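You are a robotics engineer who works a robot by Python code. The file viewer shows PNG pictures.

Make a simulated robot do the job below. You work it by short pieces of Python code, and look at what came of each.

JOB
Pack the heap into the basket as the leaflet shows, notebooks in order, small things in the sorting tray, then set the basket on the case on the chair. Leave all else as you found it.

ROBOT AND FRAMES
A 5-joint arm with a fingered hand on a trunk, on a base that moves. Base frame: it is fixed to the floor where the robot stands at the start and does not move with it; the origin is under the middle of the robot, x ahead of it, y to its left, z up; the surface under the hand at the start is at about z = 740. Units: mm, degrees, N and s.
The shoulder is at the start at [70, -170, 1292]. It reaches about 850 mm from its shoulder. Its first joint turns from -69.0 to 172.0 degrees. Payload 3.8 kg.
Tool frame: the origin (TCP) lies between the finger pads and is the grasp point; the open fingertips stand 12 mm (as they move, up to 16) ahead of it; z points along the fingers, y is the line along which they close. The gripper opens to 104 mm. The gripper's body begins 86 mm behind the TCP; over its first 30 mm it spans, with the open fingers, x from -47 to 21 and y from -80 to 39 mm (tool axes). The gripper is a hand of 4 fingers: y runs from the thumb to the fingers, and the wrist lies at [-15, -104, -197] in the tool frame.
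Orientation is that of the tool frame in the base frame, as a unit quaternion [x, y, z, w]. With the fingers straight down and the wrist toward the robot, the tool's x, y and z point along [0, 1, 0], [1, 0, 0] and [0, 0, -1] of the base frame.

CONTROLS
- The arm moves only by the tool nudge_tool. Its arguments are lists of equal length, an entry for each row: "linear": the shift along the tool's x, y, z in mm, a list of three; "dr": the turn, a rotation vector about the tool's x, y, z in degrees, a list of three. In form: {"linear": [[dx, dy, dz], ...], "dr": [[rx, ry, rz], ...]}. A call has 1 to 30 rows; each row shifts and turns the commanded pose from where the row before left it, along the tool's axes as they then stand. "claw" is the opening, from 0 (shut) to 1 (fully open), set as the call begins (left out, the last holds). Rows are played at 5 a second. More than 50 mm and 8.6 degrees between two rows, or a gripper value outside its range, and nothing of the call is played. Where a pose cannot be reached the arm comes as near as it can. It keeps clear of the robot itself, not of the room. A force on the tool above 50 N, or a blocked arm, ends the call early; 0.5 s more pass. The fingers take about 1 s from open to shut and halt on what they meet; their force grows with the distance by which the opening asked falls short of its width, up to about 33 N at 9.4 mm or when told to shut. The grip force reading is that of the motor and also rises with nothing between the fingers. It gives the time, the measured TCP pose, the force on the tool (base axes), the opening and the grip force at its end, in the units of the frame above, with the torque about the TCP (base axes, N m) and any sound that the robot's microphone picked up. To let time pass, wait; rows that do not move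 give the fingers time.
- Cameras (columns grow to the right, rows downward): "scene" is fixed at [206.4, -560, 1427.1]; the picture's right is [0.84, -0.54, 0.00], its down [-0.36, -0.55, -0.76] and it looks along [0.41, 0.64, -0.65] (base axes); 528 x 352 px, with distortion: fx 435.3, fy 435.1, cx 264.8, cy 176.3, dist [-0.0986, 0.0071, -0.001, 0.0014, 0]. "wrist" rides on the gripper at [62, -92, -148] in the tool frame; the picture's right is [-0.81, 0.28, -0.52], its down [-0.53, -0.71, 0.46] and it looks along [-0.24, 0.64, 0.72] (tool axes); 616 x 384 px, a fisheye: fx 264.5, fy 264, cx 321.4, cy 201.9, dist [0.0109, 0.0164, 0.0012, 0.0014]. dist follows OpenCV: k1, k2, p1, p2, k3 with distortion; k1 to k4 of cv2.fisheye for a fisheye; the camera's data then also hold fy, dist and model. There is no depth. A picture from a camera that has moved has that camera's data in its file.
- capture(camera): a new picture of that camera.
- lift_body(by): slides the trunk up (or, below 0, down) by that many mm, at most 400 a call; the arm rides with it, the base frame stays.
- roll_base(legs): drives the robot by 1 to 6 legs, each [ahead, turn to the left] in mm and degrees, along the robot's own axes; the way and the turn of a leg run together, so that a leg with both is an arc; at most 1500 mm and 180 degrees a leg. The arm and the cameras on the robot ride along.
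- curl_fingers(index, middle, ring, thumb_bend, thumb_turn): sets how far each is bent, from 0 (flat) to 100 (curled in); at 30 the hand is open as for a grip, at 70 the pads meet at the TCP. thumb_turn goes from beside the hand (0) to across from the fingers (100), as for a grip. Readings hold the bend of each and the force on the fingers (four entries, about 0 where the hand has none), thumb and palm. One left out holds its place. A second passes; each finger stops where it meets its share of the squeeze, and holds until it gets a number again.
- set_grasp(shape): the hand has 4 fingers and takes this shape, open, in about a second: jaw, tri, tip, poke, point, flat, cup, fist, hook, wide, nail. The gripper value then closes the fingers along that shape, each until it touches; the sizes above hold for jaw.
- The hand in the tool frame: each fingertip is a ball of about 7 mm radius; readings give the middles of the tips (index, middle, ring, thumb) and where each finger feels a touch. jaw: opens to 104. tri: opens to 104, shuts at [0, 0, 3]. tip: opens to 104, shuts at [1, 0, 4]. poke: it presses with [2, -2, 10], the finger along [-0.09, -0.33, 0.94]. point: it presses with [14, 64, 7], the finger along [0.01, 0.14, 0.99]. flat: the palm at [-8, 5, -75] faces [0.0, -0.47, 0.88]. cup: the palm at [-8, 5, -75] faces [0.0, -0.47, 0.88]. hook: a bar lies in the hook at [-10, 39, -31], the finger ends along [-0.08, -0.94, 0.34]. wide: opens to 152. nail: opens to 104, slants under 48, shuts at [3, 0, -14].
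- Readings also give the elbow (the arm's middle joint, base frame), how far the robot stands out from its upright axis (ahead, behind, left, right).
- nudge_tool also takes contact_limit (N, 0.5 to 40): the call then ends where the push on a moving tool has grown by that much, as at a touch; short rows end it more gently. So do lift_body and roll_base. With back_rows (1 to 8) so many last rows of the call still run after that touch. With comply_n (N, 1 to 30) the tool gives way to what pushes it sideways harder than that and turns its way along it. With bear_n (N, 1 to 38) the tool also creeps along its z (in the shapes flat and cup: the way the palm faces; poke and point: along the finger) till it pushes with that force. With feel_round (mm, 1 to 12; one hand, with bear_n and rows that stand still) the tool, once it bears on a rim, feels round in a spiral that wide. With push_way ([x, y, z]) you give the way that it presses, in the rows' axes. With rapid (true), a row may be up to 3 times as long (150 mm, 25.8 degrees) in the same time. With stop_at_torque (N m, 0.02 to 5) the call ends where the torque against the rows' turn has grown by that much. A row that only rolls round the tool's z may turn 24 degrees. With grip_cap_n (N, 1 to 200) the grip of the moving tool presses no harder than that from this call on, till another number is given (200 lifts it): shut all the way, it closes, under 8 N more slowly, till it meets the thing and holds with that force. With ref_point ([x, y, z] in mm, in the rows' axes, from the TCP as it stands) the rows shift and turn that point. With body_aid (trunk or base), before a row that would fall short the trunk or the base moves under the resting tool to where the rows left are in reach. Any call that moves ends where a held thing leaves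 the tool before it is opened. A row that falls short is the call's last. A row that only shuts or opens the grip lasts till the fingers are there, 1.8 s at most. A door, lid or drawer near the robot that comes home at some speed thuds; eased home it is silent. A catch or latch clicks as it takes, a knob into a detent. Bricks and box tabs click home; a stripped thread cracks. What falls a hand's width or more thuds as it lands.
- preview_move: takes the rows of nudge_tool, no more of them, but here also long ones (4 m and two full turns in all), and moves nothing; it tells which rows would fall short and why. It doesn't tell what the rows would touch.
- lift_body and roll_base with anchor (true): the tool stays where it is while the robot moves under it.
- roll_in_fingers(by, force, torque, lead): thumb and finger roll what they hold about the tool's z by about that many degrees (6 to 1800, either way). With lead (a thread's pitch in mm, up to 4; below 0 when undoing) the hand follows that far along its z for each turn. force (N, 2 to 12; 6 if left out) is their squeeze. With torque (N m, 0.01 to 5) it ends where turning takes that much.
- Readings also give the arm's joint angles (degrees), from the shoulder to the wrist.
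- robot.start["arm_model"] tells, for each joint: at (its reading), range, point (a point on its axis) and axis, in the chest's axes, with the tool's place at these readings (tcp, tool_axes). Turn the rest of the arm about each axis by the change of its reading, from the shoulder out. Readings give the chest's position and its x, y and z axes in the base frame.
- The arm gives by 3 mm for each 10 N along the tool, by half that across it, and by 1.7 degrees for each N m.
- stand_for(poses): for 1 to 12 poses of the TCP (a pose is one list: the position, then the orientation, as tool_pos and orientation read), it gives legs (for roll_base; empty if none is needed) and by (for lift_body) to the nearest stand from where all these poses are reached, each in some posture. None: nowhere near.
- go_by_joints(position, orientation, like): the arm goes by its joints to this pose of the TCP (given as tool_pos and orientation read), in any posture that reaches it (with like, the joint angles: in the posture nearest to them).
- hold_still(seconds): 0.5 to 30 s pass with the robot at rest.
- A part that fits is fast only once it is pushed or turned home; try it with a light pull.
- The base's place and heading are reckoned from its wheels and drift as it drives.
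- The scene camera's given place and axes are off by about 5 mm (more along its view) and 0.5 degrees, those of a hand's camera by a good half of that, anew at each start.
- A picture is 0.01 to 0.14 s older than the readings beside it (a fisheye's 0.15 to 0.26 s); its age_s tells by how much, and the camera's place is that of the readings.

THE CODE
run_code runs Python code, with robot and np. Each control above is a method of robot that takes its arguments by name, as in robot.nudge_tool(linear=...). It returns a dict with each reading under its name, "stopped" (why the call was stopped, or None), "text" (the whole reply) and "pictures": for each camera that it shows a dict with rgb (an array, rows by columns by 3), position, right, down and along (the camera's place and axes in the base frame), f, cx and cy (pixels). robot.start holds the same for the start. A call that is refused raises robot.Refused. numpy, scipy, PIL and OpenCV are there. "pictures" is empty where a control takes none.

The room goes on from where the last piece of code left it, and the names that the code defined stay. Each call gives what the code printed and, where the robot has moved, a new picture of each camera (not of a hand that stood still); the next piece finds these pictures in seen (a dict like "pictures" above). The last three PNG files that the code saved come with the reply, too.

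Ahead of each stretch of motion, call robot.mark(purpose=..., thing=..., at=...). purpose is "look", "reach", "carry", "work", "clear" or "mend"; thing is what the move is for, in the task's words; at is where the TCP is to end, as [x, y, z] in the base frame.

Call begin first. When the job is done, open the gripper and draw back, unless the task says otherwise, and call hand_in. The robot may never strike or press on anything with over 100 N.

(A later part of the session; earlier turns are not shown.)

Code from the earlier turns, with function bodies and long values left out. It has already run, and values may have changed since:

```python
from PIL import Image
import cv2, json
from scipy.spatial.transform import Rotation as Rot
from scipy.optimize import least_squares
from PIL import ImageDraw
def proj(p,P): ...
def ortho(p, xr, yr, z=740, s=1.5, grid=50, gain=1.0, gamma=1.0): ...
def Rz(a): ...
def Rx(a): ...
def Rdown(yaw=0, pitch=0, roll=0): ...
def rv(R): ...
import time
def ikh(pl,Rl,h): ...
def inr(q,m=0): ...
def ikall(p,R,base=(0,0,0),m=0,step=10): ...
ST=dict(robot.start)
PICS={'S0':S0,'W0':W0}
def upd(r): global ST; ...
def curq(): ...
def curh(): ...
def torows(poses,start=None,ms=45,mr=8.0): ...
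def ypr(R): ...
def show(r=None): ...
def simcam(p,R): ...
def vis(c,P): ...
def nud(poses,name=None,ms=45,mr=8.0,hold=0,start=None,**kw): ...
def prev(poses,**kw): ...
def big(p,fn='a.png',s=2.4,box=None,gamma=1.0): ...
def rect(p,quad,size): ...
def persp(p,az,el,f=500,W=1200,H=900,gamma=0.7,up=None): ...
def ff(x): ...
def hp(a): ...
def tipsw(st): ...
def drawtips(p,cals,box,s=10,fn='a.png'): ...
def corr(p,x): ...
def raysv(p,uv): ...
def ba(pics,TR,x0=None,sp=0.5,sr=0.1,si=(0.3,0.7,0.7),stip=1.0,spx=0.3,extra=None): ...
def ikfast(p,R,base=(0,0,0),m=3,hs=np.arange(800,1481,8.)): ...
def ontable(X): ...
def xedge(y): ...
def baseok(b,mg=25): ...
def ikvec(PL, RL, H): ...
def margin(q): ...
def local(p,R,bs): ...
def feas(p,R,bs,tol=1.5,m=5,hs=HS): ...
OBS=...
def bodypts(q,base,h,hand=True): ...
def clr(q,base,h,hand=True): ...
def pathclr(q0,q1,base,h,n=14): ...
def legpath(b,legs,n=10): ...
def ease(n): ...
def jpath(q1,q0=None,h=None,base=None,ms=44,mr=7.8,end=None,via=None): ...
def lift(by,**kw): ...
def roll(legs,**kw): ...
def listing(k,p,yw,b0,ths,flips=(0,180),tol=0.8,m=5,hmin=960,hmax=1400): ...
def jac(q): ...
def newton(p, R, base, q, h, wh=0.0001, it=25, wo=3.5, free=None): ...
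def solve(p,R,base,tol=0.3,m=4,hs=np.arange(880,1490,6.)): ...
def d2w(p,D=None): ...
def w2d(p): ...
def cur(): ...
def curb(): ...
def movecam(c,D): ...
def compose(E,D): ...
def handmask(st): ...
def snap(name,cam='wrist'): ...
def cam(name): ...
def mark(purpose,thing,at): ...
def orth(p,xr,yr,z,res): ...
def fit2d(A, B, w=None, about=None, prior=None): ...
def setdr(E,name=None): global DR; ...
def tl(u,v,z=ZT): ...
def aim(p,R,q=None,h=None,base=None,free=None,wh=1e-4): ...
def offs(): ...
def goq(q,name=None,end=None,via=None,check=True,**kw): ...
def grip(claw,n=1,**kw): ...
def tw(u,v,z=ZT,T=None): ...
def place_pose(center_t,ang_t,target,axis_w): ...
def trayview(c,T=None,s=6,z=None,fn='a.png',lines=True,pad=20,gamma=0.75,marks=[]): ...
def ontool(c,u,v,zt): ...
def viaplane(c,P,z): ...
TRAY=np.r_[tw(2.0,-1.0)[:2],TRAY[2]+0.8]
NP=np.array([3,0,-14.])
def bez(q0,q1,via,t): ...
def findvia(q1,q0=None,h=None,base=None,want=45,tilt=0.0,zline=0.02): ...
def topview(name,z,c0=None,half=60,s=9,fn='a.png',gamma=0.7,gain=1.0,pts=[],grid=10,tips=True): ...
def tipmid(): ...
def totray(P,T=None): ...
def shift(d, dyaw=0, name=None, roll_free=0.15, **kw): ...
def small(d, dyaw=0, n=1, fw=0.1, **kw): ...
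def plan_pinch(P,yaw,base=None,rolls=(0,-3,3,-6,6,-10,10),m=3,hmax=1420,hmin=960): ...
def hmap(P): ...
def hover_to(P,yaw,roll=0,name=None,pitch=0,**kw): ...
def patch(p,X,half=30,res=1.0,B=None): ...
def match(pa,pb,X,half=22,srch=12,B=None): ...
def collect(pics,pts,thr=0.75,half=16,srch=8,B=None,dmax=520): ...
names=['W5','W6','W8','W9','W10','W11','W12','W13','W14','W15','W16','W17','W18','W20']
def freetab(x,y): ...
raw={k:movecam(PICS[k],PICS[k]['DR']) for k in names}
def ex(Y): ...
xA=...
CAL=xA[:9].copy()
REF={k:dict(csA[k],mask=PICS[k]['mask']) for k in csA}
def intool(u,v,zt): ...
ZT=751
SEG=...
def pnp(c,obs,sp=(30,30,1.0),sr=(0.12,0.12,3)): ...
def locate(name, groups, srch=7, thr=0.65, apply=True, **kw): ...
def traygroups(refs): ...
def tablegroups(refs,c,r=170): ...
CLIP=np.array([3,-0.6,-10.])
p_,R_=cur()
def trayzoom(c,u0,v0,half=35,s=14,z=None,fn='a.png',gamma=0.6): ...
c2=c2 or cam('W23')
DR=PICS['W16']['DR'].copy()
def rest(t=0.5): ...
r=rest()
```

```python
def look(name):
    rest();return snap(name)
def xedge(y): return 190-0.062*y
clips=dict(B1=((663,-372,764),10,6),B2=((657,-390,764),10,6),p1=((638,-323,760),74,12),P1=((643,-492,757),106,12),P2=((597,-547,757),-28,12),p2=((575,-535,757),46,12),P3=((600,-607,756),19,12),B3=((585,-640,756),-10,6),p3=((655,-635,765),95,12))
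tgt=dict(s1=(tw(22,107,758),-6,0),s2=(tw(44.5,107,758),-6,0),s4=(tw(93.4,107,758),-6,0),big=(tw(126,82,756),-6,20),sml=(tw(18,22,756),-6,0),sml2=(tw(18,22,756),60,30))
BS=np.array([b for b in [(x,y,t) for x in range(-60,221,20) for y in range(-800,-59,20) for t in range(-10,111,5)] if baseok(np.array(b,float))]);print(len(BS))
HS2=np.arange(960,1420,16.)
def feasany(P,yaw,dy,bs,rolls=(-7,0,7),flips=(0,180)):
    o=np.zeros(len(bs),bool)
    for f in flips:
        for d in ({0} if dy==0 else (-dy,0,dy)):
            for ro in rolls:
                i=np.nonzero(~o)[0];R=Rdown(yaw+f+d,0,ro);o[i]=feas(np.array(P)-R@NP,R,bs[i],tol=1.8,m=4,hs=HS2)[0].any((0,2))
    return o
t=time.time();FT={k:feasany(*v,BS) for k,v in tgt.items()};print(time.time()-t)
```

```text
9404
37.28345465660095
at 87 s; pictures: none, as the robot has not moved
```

```python
t=time.time();FC={k:feasany(*v,BS) for k,v in clips.items()};print(time.time()-t)
nc=sum(FC[k].astype(int) for k in FC);nt=sum(FT[k].astype(int) for k in ('s1','s2','s4','big'))+(FT['sml']|FT['sml2'])
for title,sc in (('all',nc+2*nt),('clips only',nc+0.1*nt)):
    print(title)
    for i in np.argsort(-sc)[:14]: print(BS[i],nc[i],nt[i],'missing',[k for k in FC if not FC[k][i]],[k for k in FT if not FT[k][i]])
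```

```text
57.364309549331665
all
[180 -60  15] 9 5 missing [] []
[160 -60  15] 9 5 missing [] []
[ 160 -140   20] 9 5 missing [] []
[ 160 -120   15] 9 5 missing [] ['sml2']
[100 -60  10] 9 5 missing [] []
[160 -80  10] 9 5 missing [] []
[160 -80  15] 9 5 missing [] []
[ 160 -100   15] 9 5 missing [] ['sml2']
[140 -80  10] 9 5 missing [] []
[100 -80  10] 9 5 missing [] []
[120 -60  10] 9 5 missing [] ['sml']
[120 -60   5] 9 5 missing [] ['sml2']
[120 -80  10] 9 5 missing [] []
[ 180 -100   15] 9 5 missing [] ['sml']
clips only
[120 -60   5] 9 5 missing [] ['sml2']
[120 -60  10] 9 5 missing [] ['sml']
[120 -80  10] 9 5 missing [] []
[140 -60  10] 9 5 missing [] ['sml']
[140 -80  10] 9 5 missing [] []
[100 -80  10] 9 5 missing [] []
[100 -60  10] 9 5 missing [] []
[ 180 -100   15] 9 5 missing [] ['sml']
[160 -80  15] 9 5 missing [] []
[180 -60  15] 9 5 missing [] []
[160 -60  15] 9 5 missing [] []
[ 160 -100   15] 9 5 missing [] ['sml2']
[ 160 -140   20] 9 5 missing [] []
[ 160 -120   15] 9 5 missing [] ['sml2']
at 87 s; pictures: none, as the robot has not moved
```

```python
def options(P,yaw,base,dy=0,rolls=(0,-4,4,-8,8),flips=(0,180),m=4,hr=(960,1420)):
    out=[]
    for f in flips:
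        for d in ([0] if dy==0 else (0,-dy/2,dy/2,-dy,dy)):
            for ro in rolls:
                R=Rdown(yaw+f+d,0,ro);p=np.array(P,float)-R@NP
                ok,q,ms=feas(p,R,[base],tol=3,m=-6,hs=HS2)
                if not ok.any(): continue
                for q,h,_,_ in solve(p,R,base,m=m):
                    if hr[0]<h<hr[1] and q[2]>15: out.append(dict(q=q,h=h,p=p,R=R,yaw=(yaw+f+d+180)%360-180,d=d,roll=ro,m=margin(q)))
    return out
def fmt(o): return 'yaw %d(%+d) roll %d h %d m %d q %s'%(o['yaw'],o['d'],o['roll'],o['h'],o['m'],o['q'].round().astype(int).tolist())
for b in [(130,-70,10),(160,-110,15)]:
    b=np.array(b,float);print('---',b)
    for k,(P,yw,dy) in {**tgt,**clips}.items():
        o=options(P,yw,b,dy);o.sort(key=lambda o:abs(o['d'])*.5+abs(o['roll'])-min(o['m'],10)*.5)
        print(k,len(o),' | '.join(fmt(a) for a in o[:2]))
```

```text
--- [130. -70.  10.]
s1 2 yaw 174(+0) roll 0 h 1399 m 5 q [21, -17, 37, -93, -153] | yaw 174(+0) roll -4 h 1349 m 4 q [12, -18, 62, -108, -156]
s2 2 yaw 174(+0) roll 0 h 1369 m 5 q [21, -17, 45, -100, -153] | yaw 174(+0) roll 4 h 1394 m 6 q [31, -17, 20, -87, -149]
s4 1 yaw 174(+0) roll 4 h 1334 m 6 q [30, -16, 37, -103, -150]
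big 3 yaw -176(+10) roll 0 h 1337 m 9 q [37, -13, 25, -99, -163] | yaw 174(+0) roll 8 h 1322 m 9 q [38, -14, 26, -101, -149]
sml 0 
sml2 1 yaw 30(-30) roll -8 h 1333 m 8 q [-30, -15, 107, -40, -34]
B1 27 yaw 10(+0) roll 0 h 1107 m 13 q [-53, 121, 109, -19, 121] | yaw 7(-3) roll 0 h 1111 m 11 q [-54, 122, 109, -21, 124]
B2 27 yaw 10(+0) roll 0 h 1116 m 13 q [-53, 117, 107, -17, 117] | yaw 7(-3) roll 0 h 1119 m 12 q [-54, 118, 108, -20, 120]
p1 24 yaw 74(+0) roll 0 h 1030 m 21 q [-45, 125, 98, 34, 75] | yaw 68(-6) roll 0 h 1041 m 20 q [-45, 123, 100, 28, 78]
P1 36 yaw -74(+0) roll 0 h 1228 m 29 q [4, 37, 86, -86, 83] | yaw 106(+0) roll 0 h 989 m 4 q [-61, 126, 51, 87, 40]
P2 10 yaw -22(+6) roll 0 h 1183 m 4 q [-61, 101, 94, -23, 128] | yaw -28(+0) roll 4 h 1183 m 5 q [-61, 100, 94, -24, 134]
p2 31 yaw 46(+0) roll 0 h 1150 m 10 q [-56, 98, 74, 37, 68] | yaw -134(+0) roll 0 h 1318 m 22 q [20, 31, 45, -92, 126]
P3 20 yaw -161(+0) roll 0 h 1193 m 15 q [47, 41, 17, -99, 132] | yaw -155(+6) roll 0 h 1212 m 18 q [43, 40, 21, -97, 129]
B3 3 yaw -16(-6) roll 8 h 1167 m 12 q [-53, 89, 70, 11, 115] | yaw -16(-6) roll -8 h 1181 m 5 q [-61, 96, 79, -11, 114]
p3 24 yaw -85(+0) roll 0 h 1288 m 36 q [23, 40, 38, -59, 80] | yaw -91(-6) roll 0 h 1268 m 39 q [23, 41, 41, -66, 84]
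--- [ 160. -110.   15.]
s1 2 yaw 174(+0) roll 0 h 1392 m 4 q [15, -19, 47, -95, -149] | yaw 174(+0) roll 4 h 1416 m 4 q [24, -18, 26, -84, -145]
s2 2 yaw 174(+0) roll 0 h 1359 m 4 q [15, -19, 55, -103, -149] | yaw 174(+0) roll 4 h 1395 m 4 q [23, -18, 33, -91, -145]
s4 2 yaw 174(+0) roll 4 h 1321 m 5 q [23, -18, 52, -109, -145] | yaw 174(+0) roll 8 h 1355 m 5 q [31, -17, 29, -97, -143]
big 1 yaw -176(+10) roll 0 h 1324 m 5 q [26, -14, 47, -109, -158]
sml 1 yaw 174(+0) roll 4 h 1403 m 10 q [7, -13, 59, -101, -152]
sml2 0 
B1 25 yaw 10(+0) roll 0 h 1137 m 11 q [-54, 111, 117, -30, 115] | yaw 7(-3) roll 0 h 1138 m 10 q [-55, 113, 117, -33, 119]
B2 26 yaw 10(+0) roll 0 h 1148 m 12 q [-54, 106, 115, -28, 110] | yaw 7(-3) roll 0 h 1148 m 11 q [-55, 107, 115, -31, 114]
p1 25 yaw 74(+0) roll 0 h 1100 m 15 q [-51, 117, 106, 20, 69] | yaw 68(-6) roll 0 h 1105 m 15 q [-51, 115, 108, 14, 72]
P1 27 yaw -74(+0) roll 0 h 1264 m 29 q [-7, 37, 91, -85, 93] | yaw -80(-6) roll 0 h 1257 m 24 q [-5, 37, 91, -90, 97]
P2 18 yaw -28(+0) roll 0 h 1214 m 4 q [-61, 90, 102, -37, 126] | yaw -40(-12) roll 0 h 1402 m 53 q [-12, 35, 60, -29, 68]
p2 23 yaw -134(+0) roll 0 h 1402 m 26 q [19, 28, 28, -76, 133] | yaw -140(-6) roll 0 h 1401 m 13 q [26, 28, 16, -73, 136]
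P3 9 yaw 13(-6) roll 0 h 1216 m 13 q [-53, 81, 74, 14, 82] | yaw 25(+6) roll 0 h 1200 m 11 q [-54, 84, 70, 26, 76]
B3 16 yaw -10(+0) roll 0 h 1237 m 14 q [-52, 76, 76, -1, 96] | yaw -7(+3) roll 0 h 1236 m 14 q [-52, 76, 75, 2, 94]
p3 29 yaw -85(+0) roll 0 h 1358 m 34 q [13, 38, 37, -53, 90] | yaw -91(-6) roll 0 h 1349 m 35 q [14, 38, 37, -58, 94]
at 87 s; pictures: none, as the robot has not moved
```

```python
good=np.nonzero(nc>=9)[0];print(len(good),BS[good].min(0),BS[good].max(0))
BG=BS[good]
def feasm(P,yaw,bs,roll=0,m=7,tol=2.0):
    R=Rdown(yaw,0,roll);ok,q,ms=feas(np.array(P)-R@NP,R,bs,tol=tol,m=m,hs=HS2)
    return ok.any((0,2))
heap_poly=[np.array(a,np.float32) for a in ([(650,-286),(745,-411),(548,-527),(467,-403)],[(410,-343),(505,-525),(400,-604),(285,-425)],[(527,-725),(668,-768),(690,-560),(575,-525)],[(280,-800),(345,-800),(345,-880),(280,-880)],[(600,-735),(990,-735),(990,-1050),(600,-1050)],[(812,-280),(980,-280),(980,-500),(812,-500)],[(443,-550),(495,-490),(597,-580),(543,-640)])]
def trayfree(T,mg=22):
    c=np.array([tw(u,v,0,T)[:2] for u,v in ((-mg,-mg),(192+mg,-mg),(192+mg,119+mg),(-mg,119+mg))],np.float32)
    if (c[:,0]<xedge(c[:,1])+10).any() or c[:,1].max()>40 or c[:,0].max()>820 or c[:,1].min()<-1030: return False
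    return all(cv2.intersectConvexConvex(c,h)[0]<1 for h in heap_poly)
res=[];t=time.time()
for cx,cy in [(x,y) for x in range(340,661,40) for y in (-100,-140,-180,-220)]+[(x,y) for x in (360,400,440) for y in (-680,-720,-740)]:
    for ty in range(-105,46,15):
        o=Rz(ty)@[95,58,0];T=np.array([cx-o[0],cy-o[1],ty])
        if not trayfree(T): continue
        ok=feasm(tw(79,62,795,T),ty+90,BG)
        for P,yw in ((tw(22,107,758,T),ty),(tw(93,107,758,T),ty)):
            i=np.nonzero(ok)[0]
            if len(i): ok[i]=feasm(P,yw,BG[i])|feasm(P,yw,BG[i],-5)
        if ok.any(): res.append((ok.sum(),cx,cy,ty,BG[ok]))
print(time.time()-t);res.sort(key=lambda a:-a[0])
for r in res[:25]: print(r[:4],r[4][:6].tolist())
```

```text
1199 [ -60 -800    0] [220 -60  95]
24.280627489089966
(np.int64(222), 580, -220, 30) [[-60, -580, 75], [-60, -520, 70], [-60, -500, 65], [-60, -480, 65], [-60, -460, 60], [-60, -440, 60]]
(np.int64(195), 540, -220, 30) [[-60, -660, 80], [-60, -640, 80], [-60, -620, 75], [-60, -600, 75], [-60, -580, 75], [-60, -560, 70]]
(np.int64(190), 500, -220, 45) [[-60, -640, 80], [-60, -600, 75], [-60, -580, 75], [-60, -560, 70], [-60, -520, 70], [-60, -500, 65]]
(np.int64(177), 440, -740, -60) [[-60, -540, 50], [-60, -500, 50], [-60, -420, 40], [-60, -420, 45], [-60, -380, 40], [-40, -460, 45]]
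(np.int64(176), 540, -220, 45) [[-60, -580, 75], [-60, -520, 70], [-60, -500, 65], [-60, -240, 40], [-40, -660, 85], [-40, -640, 80]]
(np.int64(149), 460, -220, 45) [[-60, -660, 80], [-60, -640, 80], [-60, -620, 75], [-60, -600, 75], [-60, -580, 70], [-60, -580, 75]]
(np.int64(125), 580, -220, 15) [[-60, -660, 80], [-60, -640, 80], [-60, -620, 75], [-60, -600, 75], [-60, -580, 75], [-60, -560, 70]]
(np.int64(123), 500, -180, 45) [[-60, -520, 70], [-60, -480, 65], [-60, -440, 60], [-60, -420, 60], [-40, -660, 85], [-40, -620, 80]]
(np.int64(122), 500, -220, 30) [[-60, -660, 80], [-60, -640, 75], [-60, -640, 80], [-60, -620, 75], [-60, -600, 75], [-60, -580, 70]]
(np.int64(119), 580, -180, 30) [[-60, -420, 60], [-40, -600, 80], [-40, -540, 75], [-40, -520, 70], [-40, -520, 75], [-40, -480, 65]]
(np.int64(111), 540, -180, 30) [[-60, -580, 75], [-60, -520, 70], [-60, -480, 65], [-60, -440, 60], [-60, -420, 60], [-60, -240, 40]]
(np.int64(100), 460, -180, 45) [[-60, -580, 75], [-60, -520, 70], [-60, -480, 65], [-60, -440, 60], [-60, -420, 60], [-40, -660, 85]]
(np.int64(97), 540, -180, 45) [[-40, -600, 80], [-40, -540, 75], [-40, -520, 70], [-40, -520, 75], [-40, -480, 65], [-40, -460, 65]]
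(np.int64(91), 620, -180, 30) [[-40, -520, 75], [-40, -380, 60], [-20, -620, 85], [-20, -580, 80], [-20, -560, 80], [-20, -540, 75]]
(np.int64(91), 440, -740, -75) [[-60, -420, 40], [-60, -340, 35], [-40, -420, 40], [-40, -360, 35], [-20, -380, 35], [0, -360, 35]]
(np.int64(77), 620, -180, 15) [[-40, -600, 80], [-40, -540, 75], [-40, -520, 70], [-40, -520, 75], [-40, -480, 65], [-40, -460, 65]]
(np.int64(77), 660, -180, 15) [[-40, -520, 75], [-40, -380, 60], [-20, -580, 80], [-20, -560, 80], [-20, -540, 75], [-20, -520, 80]]
(np.int64(66), 540, -220, 15) [[-60, -640, 80], [-60, -580, 75], [-60, -520, 70], [-60, -480, 65], [-60, -440, 60], [-60, -420, 60]]
(np.int64(54), 500, -180, 30) [[-60, -640, 80], [-60, -600, 75], [-60, -580, 75], [-60, -520, 70], [-60, -500, 65], [-60, -480, 65]]
(np.int64(53), 500, -140, 45) [[-40, -540, 75], [-40, -520, 75], [-40, -380, 60], [-20, -620, 85], [-20, -580, 80], [-20, -560, 80]]
(np.int64(52), 400, -740, -45) [[-60, -580, 55], [-60, -540, 50], [-60, -500, 50], [-60, -460, 50], [-60, -440, 50], [-60, -420, 45]]
(np.int64(51), 580, -140, 30) [[-40, -520, 75], [-40, -380, 60], [-20, -580, 80], [-20, -560, 80], [-20, -540, 75], [-20, -520, 80]]
(np.int64(51), 580, -180, 45) [[-20, -580, 80], [-20, -560, 80], [-20, -540, 75], [-20, -520, 80], [-20, -500, 70], [-20, -500, 75]]
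(np.int64(49), 580, -180, 15) [[-60, -580, 75], [-60, -520, 70], [-60, -480, 65], [-60, -440, 60], [-60, -420, 60], [-40, -660, 85]]
(np.int64(46), 540, -140, 45) [[-40, -520, 75], [-40, -380, 60], [-20, -560, 80], [-20, -520, 80], [-20, -500, 75], [-20, -480, 75]]
at 87 s; pictures: none, as the robot has not moved
```

```python
def solset(P,yaws,bs,rolls=(0,-5,5),m=6,y0=None):
    Q=[];C=[]
    for yw,pen in yaws:
        for ro in rolls:
            R=Rdown(yw,0,ro);ok,q,ms=feas(np.array(P)-R@NP,R,bs,tol=2.0,m=m,hs=HS2)
            for br in (0,1):
                a=np.where(ok[br],np.abs(ms[br]),99);j=a.argmin(1);i=np.arange(len(bs));v=a[i,j]<9
                Q.append(np.nan_to_num(np.c_[q[br,i,j],HS2[j]]));C.append(np.where(v,pen+abs(ro)*0.08+np.maximum(0,12-np.nan_to_num(margin(q[br,i,j])))*0.08,99))
    return np.stack(Q,1),np.stack(C,1)
def yawset(y,dy,flips=(0,180)): return [(y+f+d,abs(d)*0.04) for f in flips for d in ([0] if dy==0 else (0,-dy,dy))]
PS={}
for k,(P,yw,dy) in clips.items():
    PS[k]=[solset(P,yawset(yw,dy,(f,)),BG) for f in (0,180)]
def pair(A,B,i):
    d=np.abs(A[0][i][:,:,None]-B[0][i][:,None]);c=d[...,:5].max(-1)/50+d[...,5]/100+A[1][i][:,:,None]+B[1][i][:,None];return c.reshape(len(i),-1).min(1)
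out=[];t=time.time();idx={tuple(b):i for i,b in enumerate(BG.tolist())}
for n,cx,cy,ty,bs in res[:16]:
    i=np.array([idx[tuple(b)] for b in bs.tolist()]);o=Rz(ty)@[95,58,0];T=np.array([cx-o[0],cy-o[1],ty]);j=np.arange(len(i))
    sub=lambda S:(S[0][i],S[1][i])
    s0=solset(tw(50,107,758,T),[(ty,0)],bs);s1=solset(tw(50,107,758,T),[(ty+180,0)],bs)
    bg=solset(tw(126,82,756,T),yawset(ty,15),bs);sm=solset(tw(18,22,756,T),yawset(ty,0)+yawset(ty+45,0)+yawset(ty-45,0),bs)
    cs_={}
    cs_['B1']=np.minimum(pair(sub(PS['B1'][0]),s1,j),pair(sub(PS['B1'][1]),s0,j))
    for k in ('B2','B3'): cs_[k]=np.minimum(pair(sub(PS[k][0]),s0,j),pair(sub(PS[k][1]),s1,j))
    for k in ('P1','P2','P3','p1','p2','p3'): cs_[k]=np.minimum(*[pair(sub(PS[k][f]),bg if k[0]=='P' else sm,j) for f in (0,1)])
    tot=sum(np.minimum(v,12) for v in cs_.values())
    for a in np.argsort(tot)[:2]: out.append((tot[a],(cx,cy,ty),bs[a],{k:round(float(v[a]),1) for k,v in cs_.items()}))
out.sort(key=lambda a:a[0]);print(time.time()-t)
for o in out[:14]: print(round(o[0],1),*o[1:])
```

```text
7.685185670852661
23.1 (440, -740, -60) [ 200 -140   10] {'B1': 2.7, 'B2': 3.0, 'B3': 1.2, 'P1': 3.2, 'P2': 1.9, 'P3': 2.1, 'p1': 5.0, 'p2': 1.8, 'p3': 2.0}
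24.5 (440, -740, -60) [ 200 -120   10] {'B1': 2.4, 'B2': 3.4, 'B3': 2.3, 'P1': 2.7, 'P2': 2.2, 'P3': 2.7, 'p1': 4.6, 'p2': 2.3, 'p3': 2.1}
24.8 (580, -220, 30) [  20 -400   50] {'B1': 103.6, 'B2': 1.2, 'B3': 1.9, 'P1': 2.2, 'P2': 1.7, 'P3': 1.7, 'p1': 0.5, 'p2': 1.6, 'p3': 2.1}
24.8 (580, -220, 30) [ -20 -480   65] {'B1': 104.4, 'B2': 1.3, 'B3': 1.9, 'P1': 2.1, 'P2': 1.6, 'P3': 1.4, 'p1': 0.9, 'p2': 1.6, 'p3': 2.1}
24.8 (500, -220, 45) [ -20 -580   75] {'B1': 104.1, 'B2': 1.1, 'B3': 2.0, 'P1': 2.9, 'P2': 1.6, 'P3': 1.1, 'p1': 0.7, 'p2': 1.2, 'p3': 2.1}
25.4 (540, -220, 30) [-20 -60  20] {'B1': 5.5, 'B2': 1.3, 'B3': 2.7, 'P1': 2.5, 'P2': 3.1, 'P3': 2.4, 'p1': 2.8, 'p2': 2.0, 'p3': 3.1}
26.0 (500, -220, 45) [ -20 -600   75] {'B1': 103.9, 'B2': 1.5, 'B3': 2.2, 'P1': 3.0, 'P2': 1.8, 'P3': 1.2, 'p1': 0.7, 'p2': 1.2, 'p3': 2.4}
26.2 (540, -220, 45) [  20 -580   75] {'B1': 104.4, 'B2': 1.1, 'B3': 2.3, 'P1': 2.4, 'P2': 1.9, 'P3': 2.0, 'p1': 0.9, 'p2': 0.9, 'p3': 2.8}
26.2 (440, -740, -75) [ 200 -140   10] {'B1': 2.2, 'B2': 4.3, 'B3': 2.1, 'P1': 3.9, 'P2': 2.9, 'P3': 3.0, 'p1': 4.6, 'p2': 1.8, 'p3': 1.5}
26.4 (500, -180, 45) [ -20 -580   75] {'B1': 103.6, 'B2': 1.0, 'B3': 2.4, 'P1': 3.0, 'P2': 2.0, 'P3': 1.4, 'p1': 0.7, 'p2': 1.4, 'p3': 2.4}
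26.5 (540, -220, 45) [  20 -600   75] {'B1': 104.4, 'B2': 1.2, 'B3': 2.2, 'P1': 2.5, 'P2': 1.7, 'P3': 2.2, 'p1': 0.9, 'p2': 1.0, 'p3': 2.9}
26.6 (460, -220, 45) [ -20 -520   65] {'B1': 103.6, 'B2': 1.9, 'B3': 2.1, 'P1': 2.0, 'P2': 1.9, 'P3': 1.4, 'p1': 1.1, 'p2': 1.8, 'p3': 2.4}
26.7 (540, -220, 30) [ -60 -480   65] {'B1': 104.0, 'B2': 1.9, 'B3': 1.6, 'P1': 2.3, 'P2': 1.5, 'P3': 1.6, 'p1': 1.3, 'p2': 2.0, 'p3': 2.5}
26.8 (580, -180, 30) [ -40 -480   65] {'B1': 103.6, 'B2': 1.4, 'B3': 1.9, 'P1': 2.4, 'P2': 2.1, 'P3': 1.4, 'p1': 1.0, 'p2': 1.8, 'p3': 2.9}
at 87 s; pictures: none, as the robot has not moved
```

```python
ptab=tw(85,62,781);Rt=Rdown(TRAY[2]+90)
q,h,_,_=solve(ptab,Rt,curb())[0];print(q,h,curh()-h)
OBS['tab']=(475,535,-65,-38,797)
via,c=findvia(q)
if c>5:
    mark('reach','sorting tray',ptab)
    r=upd(robot.set_grasp(shape='tri'));print(ST['fingertips'])
    goq(q,via=via,claw=36/104);print(ST['fingertips'])
    lift(h+45-curh());look('W25')
    c2=locate('W25',traygroups([REF['W10'],REF['W16']])+tablegroups([REF['W10'],REF['W16']],tipmid()),apply=False)
    trayview(cam('W25'),z=795,lines=False,fn='a.png')
    for z in (793,795,797): print(z,[totray(viaplane(REF['W16'],tw(*a,750.5),z)) for a in ((54,90),(110,90),(110,103))],[totray(viaplane(REF['W11'],tw(*a,744),z)) for a in ((143,61.5),(143,75))])
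```

```text
[-51.3  62.9  78.7   7.1  67.9] 1334.234108871608 84.26589112839201
via [-2.1  0.8  4.6  1.1  0.1] clear [60, 64, 68, 72, 76, 80, 43, 47, 50, 54, 58, 103, 107, 111, 116] tilt 4.9
[[7.8, 57.9, 2.8], [-9.6, 52.7, 3.7], [-25.0, -6.8, -54.9], [0.8, -58.2, 1.9]]
t 91.3 p [507.7 -50.5 866.5] ypr [83.8 -0.3 -0. ] q [-51.5  63.3  79.3   6.4  68.2] h 1418.5 base [ -34.5 -265.9   90. ] F [0.7, -0.3, 0.0] M [0.01, 0.04, 0.02] w 35.4 gf 0.1 ff [0.0, 0.1, 0.0, 0.1, 0.1, 0.0] stop None
    ["joints allow a turn about the tool's z of: [0.0, 0.0]"]
[[8.0, 24.9, 4.5], [-9.5, 25.0, 4.1], [-25.0, -6.8, -54.9], [0.2, -26.1, 2.8]]
t 92.4 p [508.4 -50.9 826.4] ypr [83.7 -0.3 -0. ] q [-51.5  63.4  79.2   6.5  68.4] h 1379.7 base [ -35.6 -266.    90. ] F [-0.5, 1.2, 0.0] M [0.03, 0.0, 0.02] w 35.4 gf 0.1 ff [0.0, 0.1, 0.0, 0.0, 0.0, 0.0] stop None
located: n 32 inliers 30 med 0.25 fix [-1.41, 0.24, -0.42, 0.02, -0.0, -0.13]
793 [array([ 56.2,  56.3, 793. ]), array([101.5,  56.3, 793. ]), array([101.5,  66.8, 793. ])] [array([ 66.3,  51.1, 793. ]), array([ 66.3,  61.2, 793. ])]
795 [array([ 56.3,  54.7, 795. ]), array([101.1,  54.7, 795. ]), array([101.1,  65.1, 795. ])] [array([ 63.2,  50.7, 795. ]), array([ 63.2,  60.6, 795. ])]
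797 [array([ 56.4,  53.1, 797. ]), array([100.7,  53.1, 797. ]), array([100.7,  63.4, 797. ])] [array([ 60. ,  50.3, 797. ]), array([ 60. ,  60.1, 797. ])]
at 93 s; pictures: scene, wrist, a.png
```

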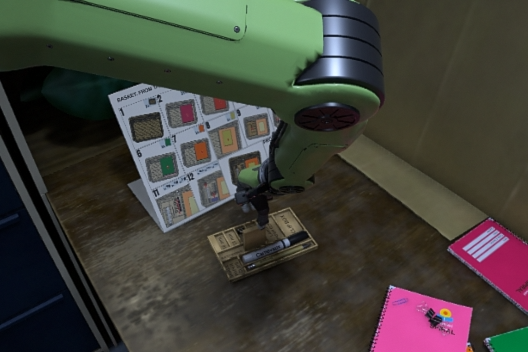

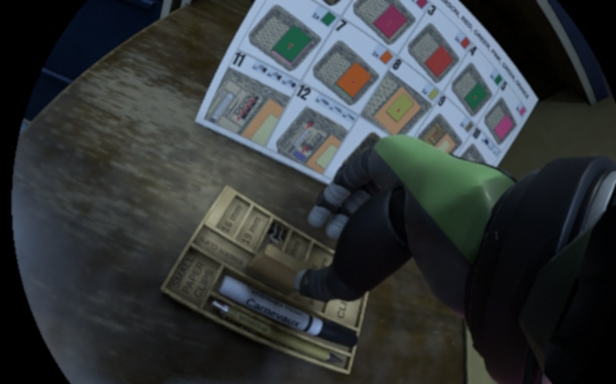

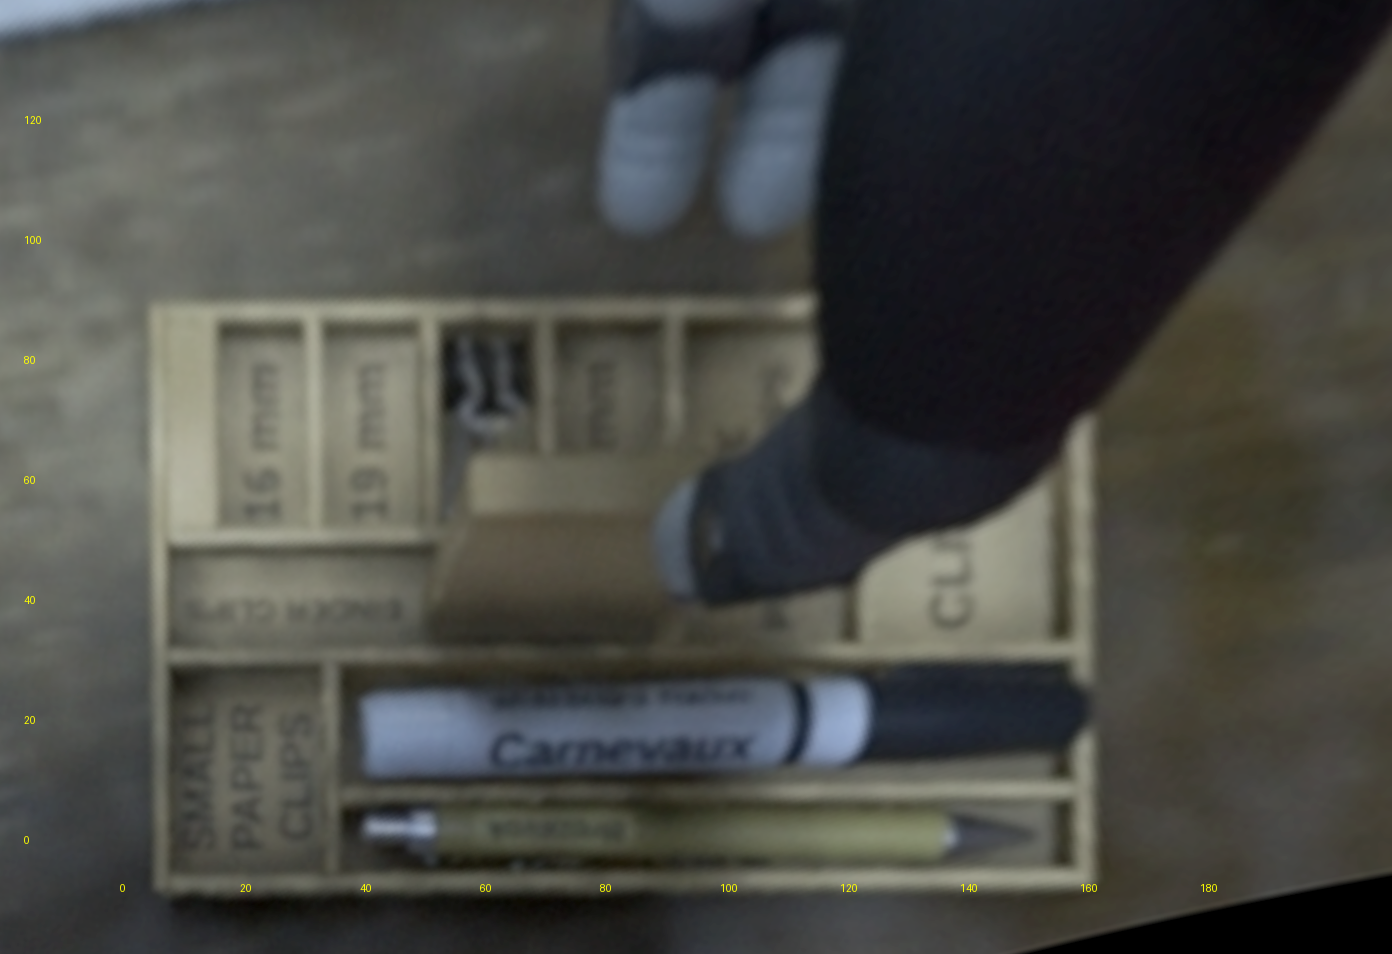

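```python
locate('W25',traygroups([REF['W10'],REF['W16']])+tablegroups([REF['W10'],REF['W16']],tipmid()))
ptab=tw(84,56.3,787)
q,h,RR=aim(ptab-offs(),Rdown(TRAY[2]+90),wh=0.01)
goq(q,end=(ptab+[0,0,curh()-h],RR),claw=29/104)
lift(787-cur()[0][2]);r=rest();F0=np.array(r['mean force']);print(F0,totray(cur()[0]))
grip(0,n=3,grip_cap_n=22)
mark('carry','sorting tray',[435,-724,787])
lift(25);r=rest(1.0);show(r);snap('W26');trayview(cam('W26'),z=776)
```

```text
located: n 32 inliers 30 med 0.25 fix [-1.41, 0.24, -0.42, 0.02, -0.0, -0.13]
aim q [-51.2  62.2  78.2   7.7  67. ] h 1345.1 err 0.0 0.0 margin 14.8
t 93.6 p [507.3 -58.  821.3] ypr [84.1  0.1 -0.2] q [-51.2  62.   78.2   7.7  66.5] h 1379.7 base [ -37.1 -265.    89.9] F [0.2, 0.1, 0.1] M [-0.01, -0.02, -0.04] w 31.1 gf 2.3 ff [0.0, 0.0, 0.0, 0.1, 0.0, 0.1] stop None
    ["joints allow a turn about the tool's z of: [0.0, 0.0]"]
t 94.7 p [505.4 -56.2 787.3] ypr [84.   0.3 -0.4] q [-50.8  61.6  78.    7.6  66. ] h 1346.5 base [ -37.3 -266.1   89.9] F [0.0, -0.9, -0.3] M [-0.01, 0.0, -0.01] w 29.7 gf 0.2 ff [0.0, 0.1, 0.0, 0.1, 0.0, 0.0] stop None
[-0.1 -0.2  0. ] [ 82.4  57.3 787.2]
t 97.1 p [505.7 -56.3 786.9] ypr [84.   0.2 -0.2] q [-50.8  61.5  77.9   7.7  66. ] h 1346.5 base [ -36.9 -265.9   89.9] F [0.6, -0.3, 0.0] M [0.03, -0.05, -0.01] w 3.6 gf 22.4 ff [10.2, 10.5, 0.0, 0.0, 20.9, 0.1] stop None
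    ['mean force: [0.18, 0.18, 0.21]', 'touch: [[9.6, 3.6, 4.9], [-6.9, 4.3, 3.0], -, [0.8, -5.0, 1.6]]', "joints allow a turn about the tool's z of: [0.0, 0.0]"]
t 98.1 p [506.9 -57.5 812.8] ypr [84.   0.  -0.1] q [-51.2  62.1  78.1   7.8  66.6] h 1369.8 base [ -34.9 -264.9   89.9] F [0.8, -0.2, -0.2] M [0.03, -0.02, 0.0] w 3.2 gf 22.3 ff [10.0, 10.4, 0.0, 0.1, 20.3, 0.0] stop None
    ['touch: [[10.3, 3.9, 4.4], [-7.1, 4.3, 4.2], -, [1.1, -6.3, 2.5]]']
t 99.1 p [506.7 -57.6 813.2] ypr [84.   0.  -0.1] q [-51.2  62.1  78.1   7.8  66.6] h 1370.2 base [ -36.9 -265.1   89.9] F [0.3, -0.7, -0.8] M [-0.03, 0.05, 0.02] w 3.2 gf 21.9 ff [10.3, 10.2, 0.0, 0.0, 20.4, 0.0] stop None
    ['mean force: [-0.19, -0.13, -1.19]', 'touch: [[9.6, 3.6, 3.5], [-6.6, 4.5, 4.0], -, [1.0, -6.0, 2.6]]']
at 99 s; pictures: scene, wrist, a.png
```

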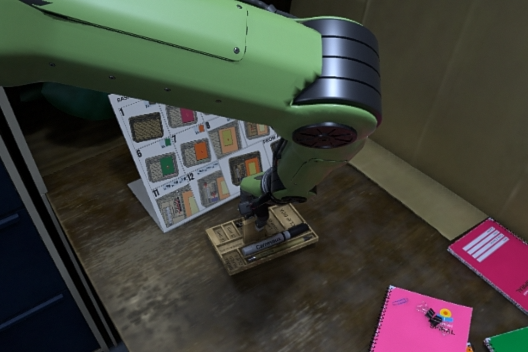

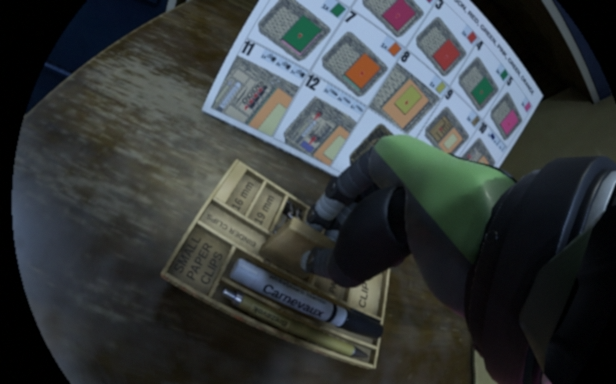

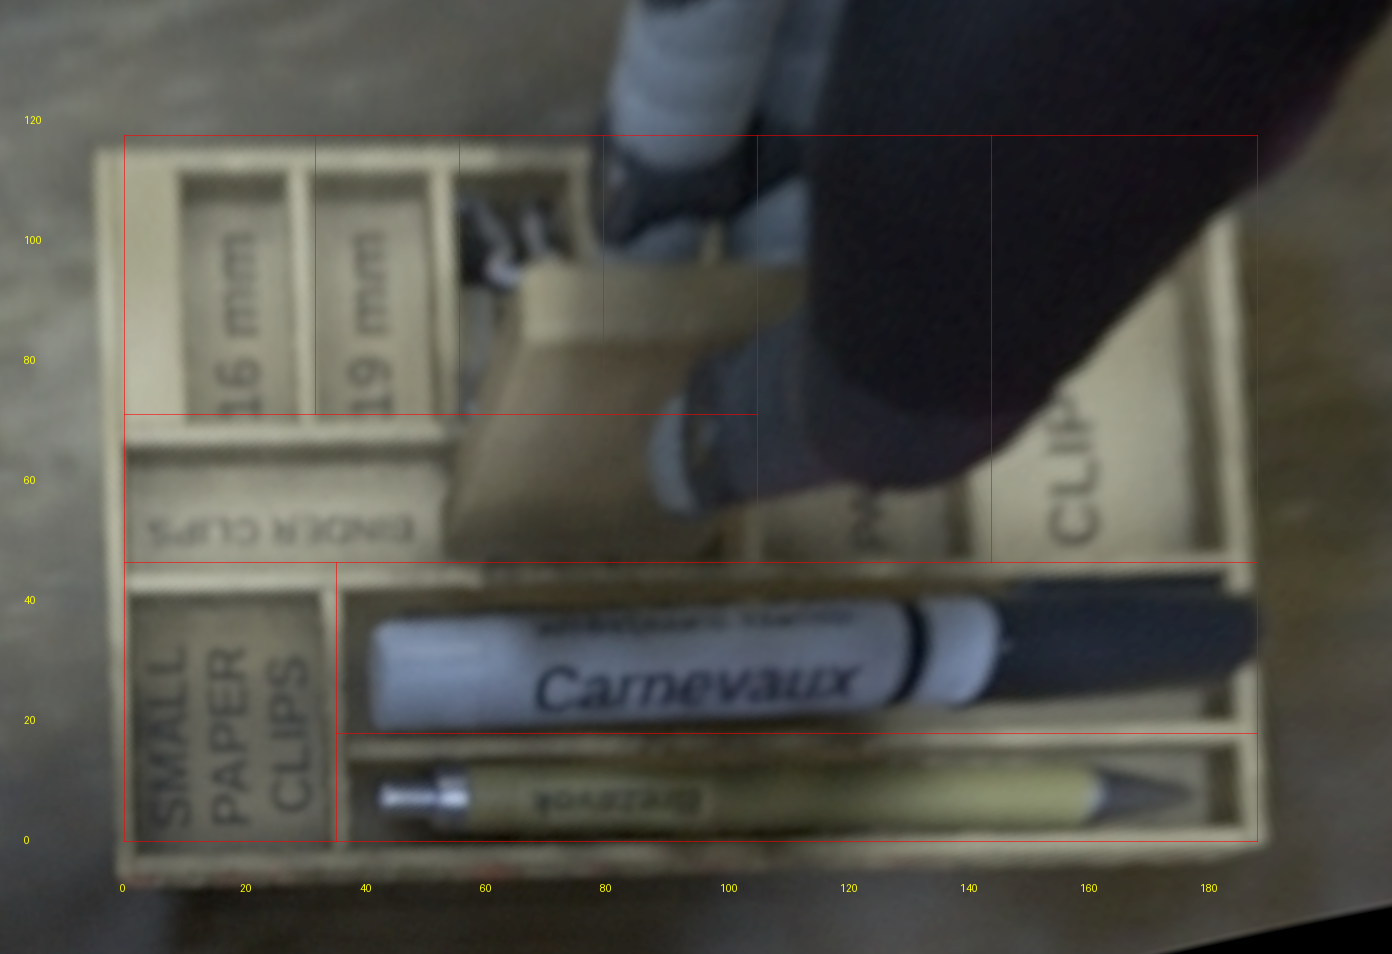

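```python
TRAYinTool=None
def arcs(b0,b1):
    ch=np.degrees(np.arctan2(b1[1]-b0[1],b1[0]-b0[0]));d=np.hypot(*(np.array(b1)-b0)[:2])
    if abs((ch-b1[2]+180)%360-180)>90: ch+=180;d=-d
    half=(b1[2]-ch+180)%360-180;a1=b1[2]-2*half
    return [(0,(a1-b0[2]+180)%360-180),(d/np.sinc(np.radians(half)/np.pi),2*half)]
bH=np.array([190,-132,10.]);legs=arcs(curb(),bH);print(legs,all(baseok(b) for b in legpath(curb(),legs)))
lift(70)
r=roll([(0,legs[0][1]*0.975)])
look('W27');big(PICS['W27'],'a.png');ortho(cam('W27'),(250,1000),(-800,-150),z=748,s=1.6).save('b.png')
```

```text
[(0, np.float64(-39.08567031199223)), (np.float64(268.71129767029936), np.float64(-40.8123574485204))] True
t 100.5 p [505.6 -58.6 881.3] ypr [83.8  0.  -0.1] q [-51.1  61.8  78.1   7.6  66.5] h 1440.5 base [ -36.8 -265.3   89.9] F [0.2, -1.1, -1.2] M [0.01, -0.02, 0.01] w 4.3 gf 21.9 ff [11.6, 8.2, 0.0, 0.0, 19.8, 0.1] stop None
    ['touch: [[6.7, 6.4, 3.9], [-9.7, 2.8, 1.9], -, [2.8, -6.3, 2.8]]']
t 103.3 p [ 523.3 -422.6  882. ] ypr [47.2  0.  -0.1] q [-51.1  61.8  78.    7.7  66.6] h 1440.5 base [ -37.  -265.7   53.3] F [0.0, -0.1, -1.2] M [0.01, -0.01, -0.02] w 2.6 gf 22.3 ff [6.1, 13.1, 0.0, 0.0, 18.9, 0.0] stop None
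    ['touch: [[6.5, 1.0, 2.2], [-6.3, 7.2, 4.1], -, [-3.8, -4.1, 2.5]]']
at 104 s; pictures: scene, wrist, a.png, b.png
```

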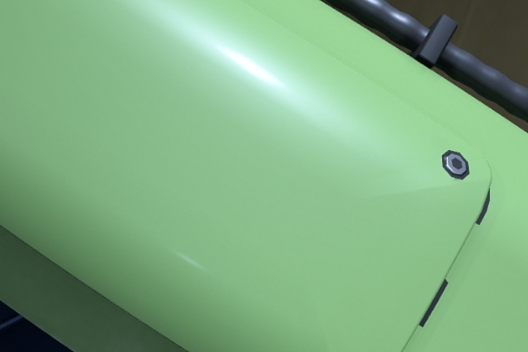

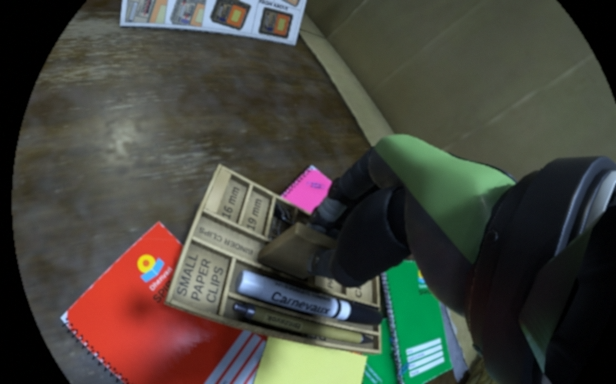

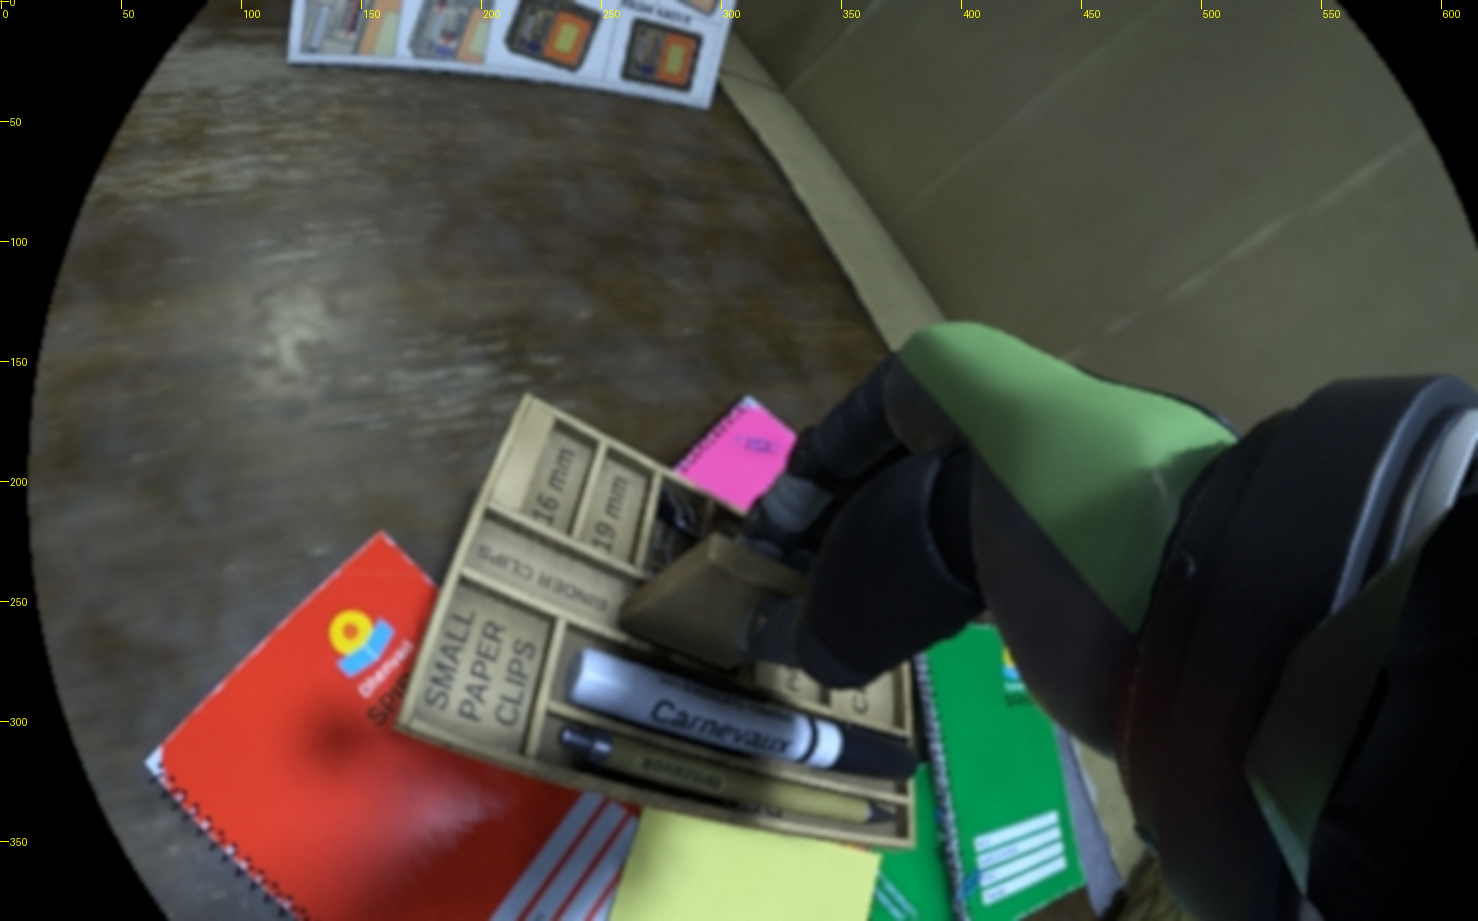

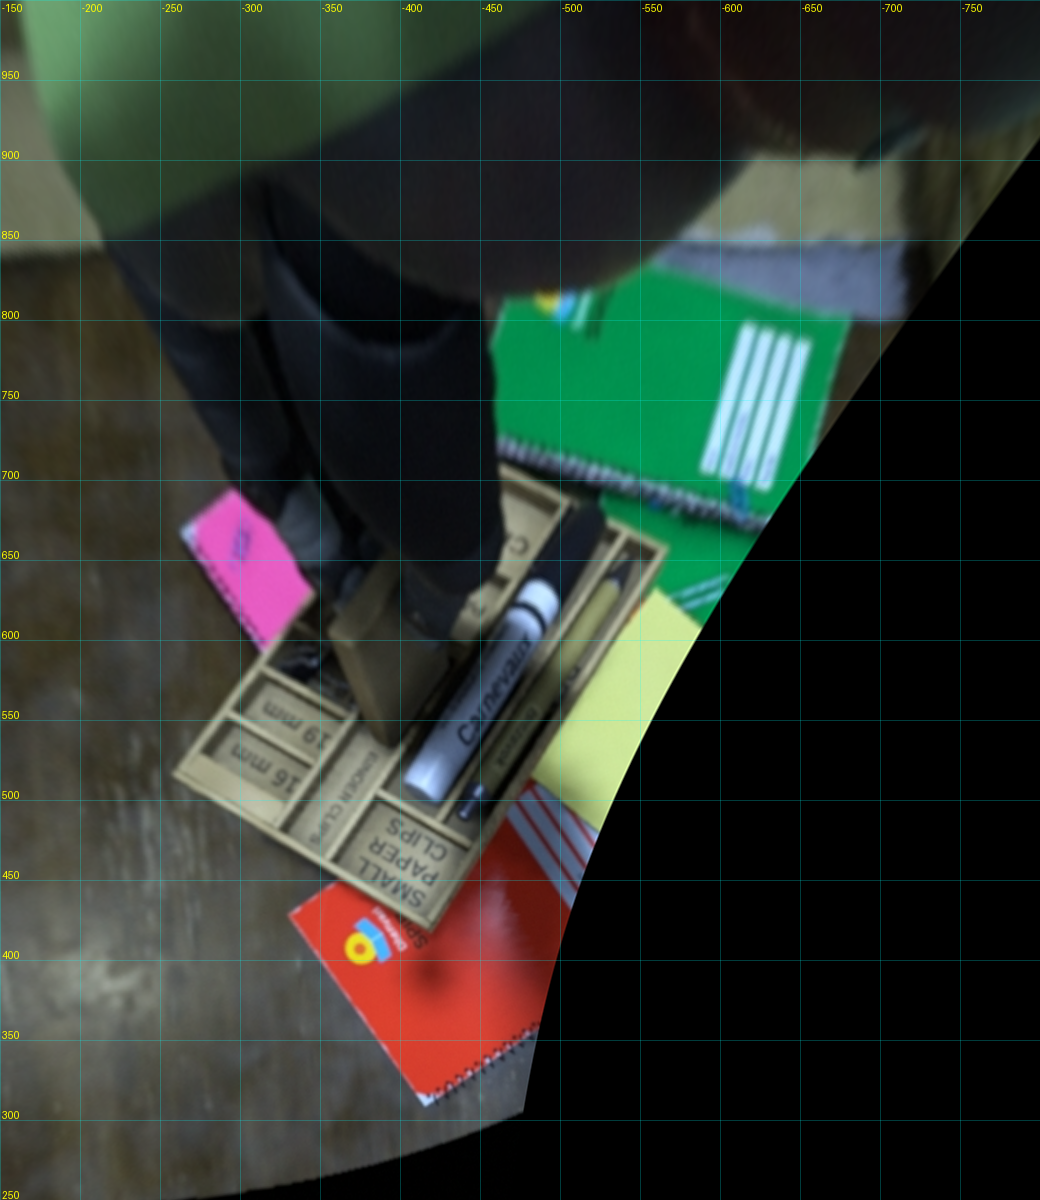

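```python
r=rest(0.5);show(r);print(ST['fingertips'],ST['bend']);snap('W28')
TC=np.array([(-0.8,-2.8,0),(-0.8,118,0),(191,-2.8,0),(36,-1.3,0),(0.7,45.3,0)],float)
def traypnp(uv,idx=(0,1,2)):
    c0=corr(simcam(np.zeros(3),np.eye(3)),CAL);R0=np.array([[-1,0,0],[0,1,0],[0,0,-1.]])
    def mk(x): return Rot.from_rotvec(np.radians(x[3:])).as_matrix()@R0
    def f(x):
        P=(np.r_[TC[list(idx)]]-[84,56.3,32])@mk(x).T+x[:3];return np.r_[(proj(c0,P)-uv).ravel(),(x[:3]-[0,0,4])/3]
    r=least_squares(f,[0,0,4,0,0,0]);print('tray in hand: shift',r.x[:3],'turn',r.x[3:],'res',np.abs(r.fun).max().round(1));return r.x,mk(r.x)
traypnp(np.array([(161,275.5),(237,159),(376.5,367)]));x_,M_=traypnp(np.array([(165,304),(219.5,164),(381,353)]))
a=PICS['W27']['rgb'].astype(float);b=PICS['W28']['rgb'].astype(float);print(np.abs(a-b)[160:350,160:380].mean(),np.abs(a-b)[0:150,100:300].mean())
big(PICS['W28'],'a.png',s=5,box=(140,140,420,370),gamma=0.7)
```

```text
t 104.3 p [ 523.4 -422.7  882.1] ypr [47.2  0.  -0.1] q [-51.1  61.9  78.    7.7  66.6] h 1440.5 base [ -36.9 -265.8   53.3] F [0.3, -0.8, -0.9] M [0.0, -0.02, -0.06] w 2.7 gf 21.9 ff [10.1, 11.9, 0.0, 0.1, 21.9, 0.0] stop None
    ['mean force: [-0.3, -0.38, -1.16]', 'touch: [[10.0, 2.4, 3.6], [-6.2, 5.1, 4.3], -, [-1.4, -5.6, 2.9]]']
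[[10.1, 6.5, 2.8], [-6.2, 10.1, 5.2], [-24.6, -3.3, -64.6], [-1.3, -10.8, 1.3]] [70.0, 67.0, 100.0, 67.0, 100.0]
tray in hand: shift [ 1.6 -1.1  2.9] turn [ 0.9  1.2 -2. ] res 0.6
tray in hand: shift [-0.2 -2.8  3.5] turn [  2.5   4.8 -11.7] res 0.9
18.565677830940988 2.2998555555555558
at 104 s; pictures: scene, wrist, a.png
```

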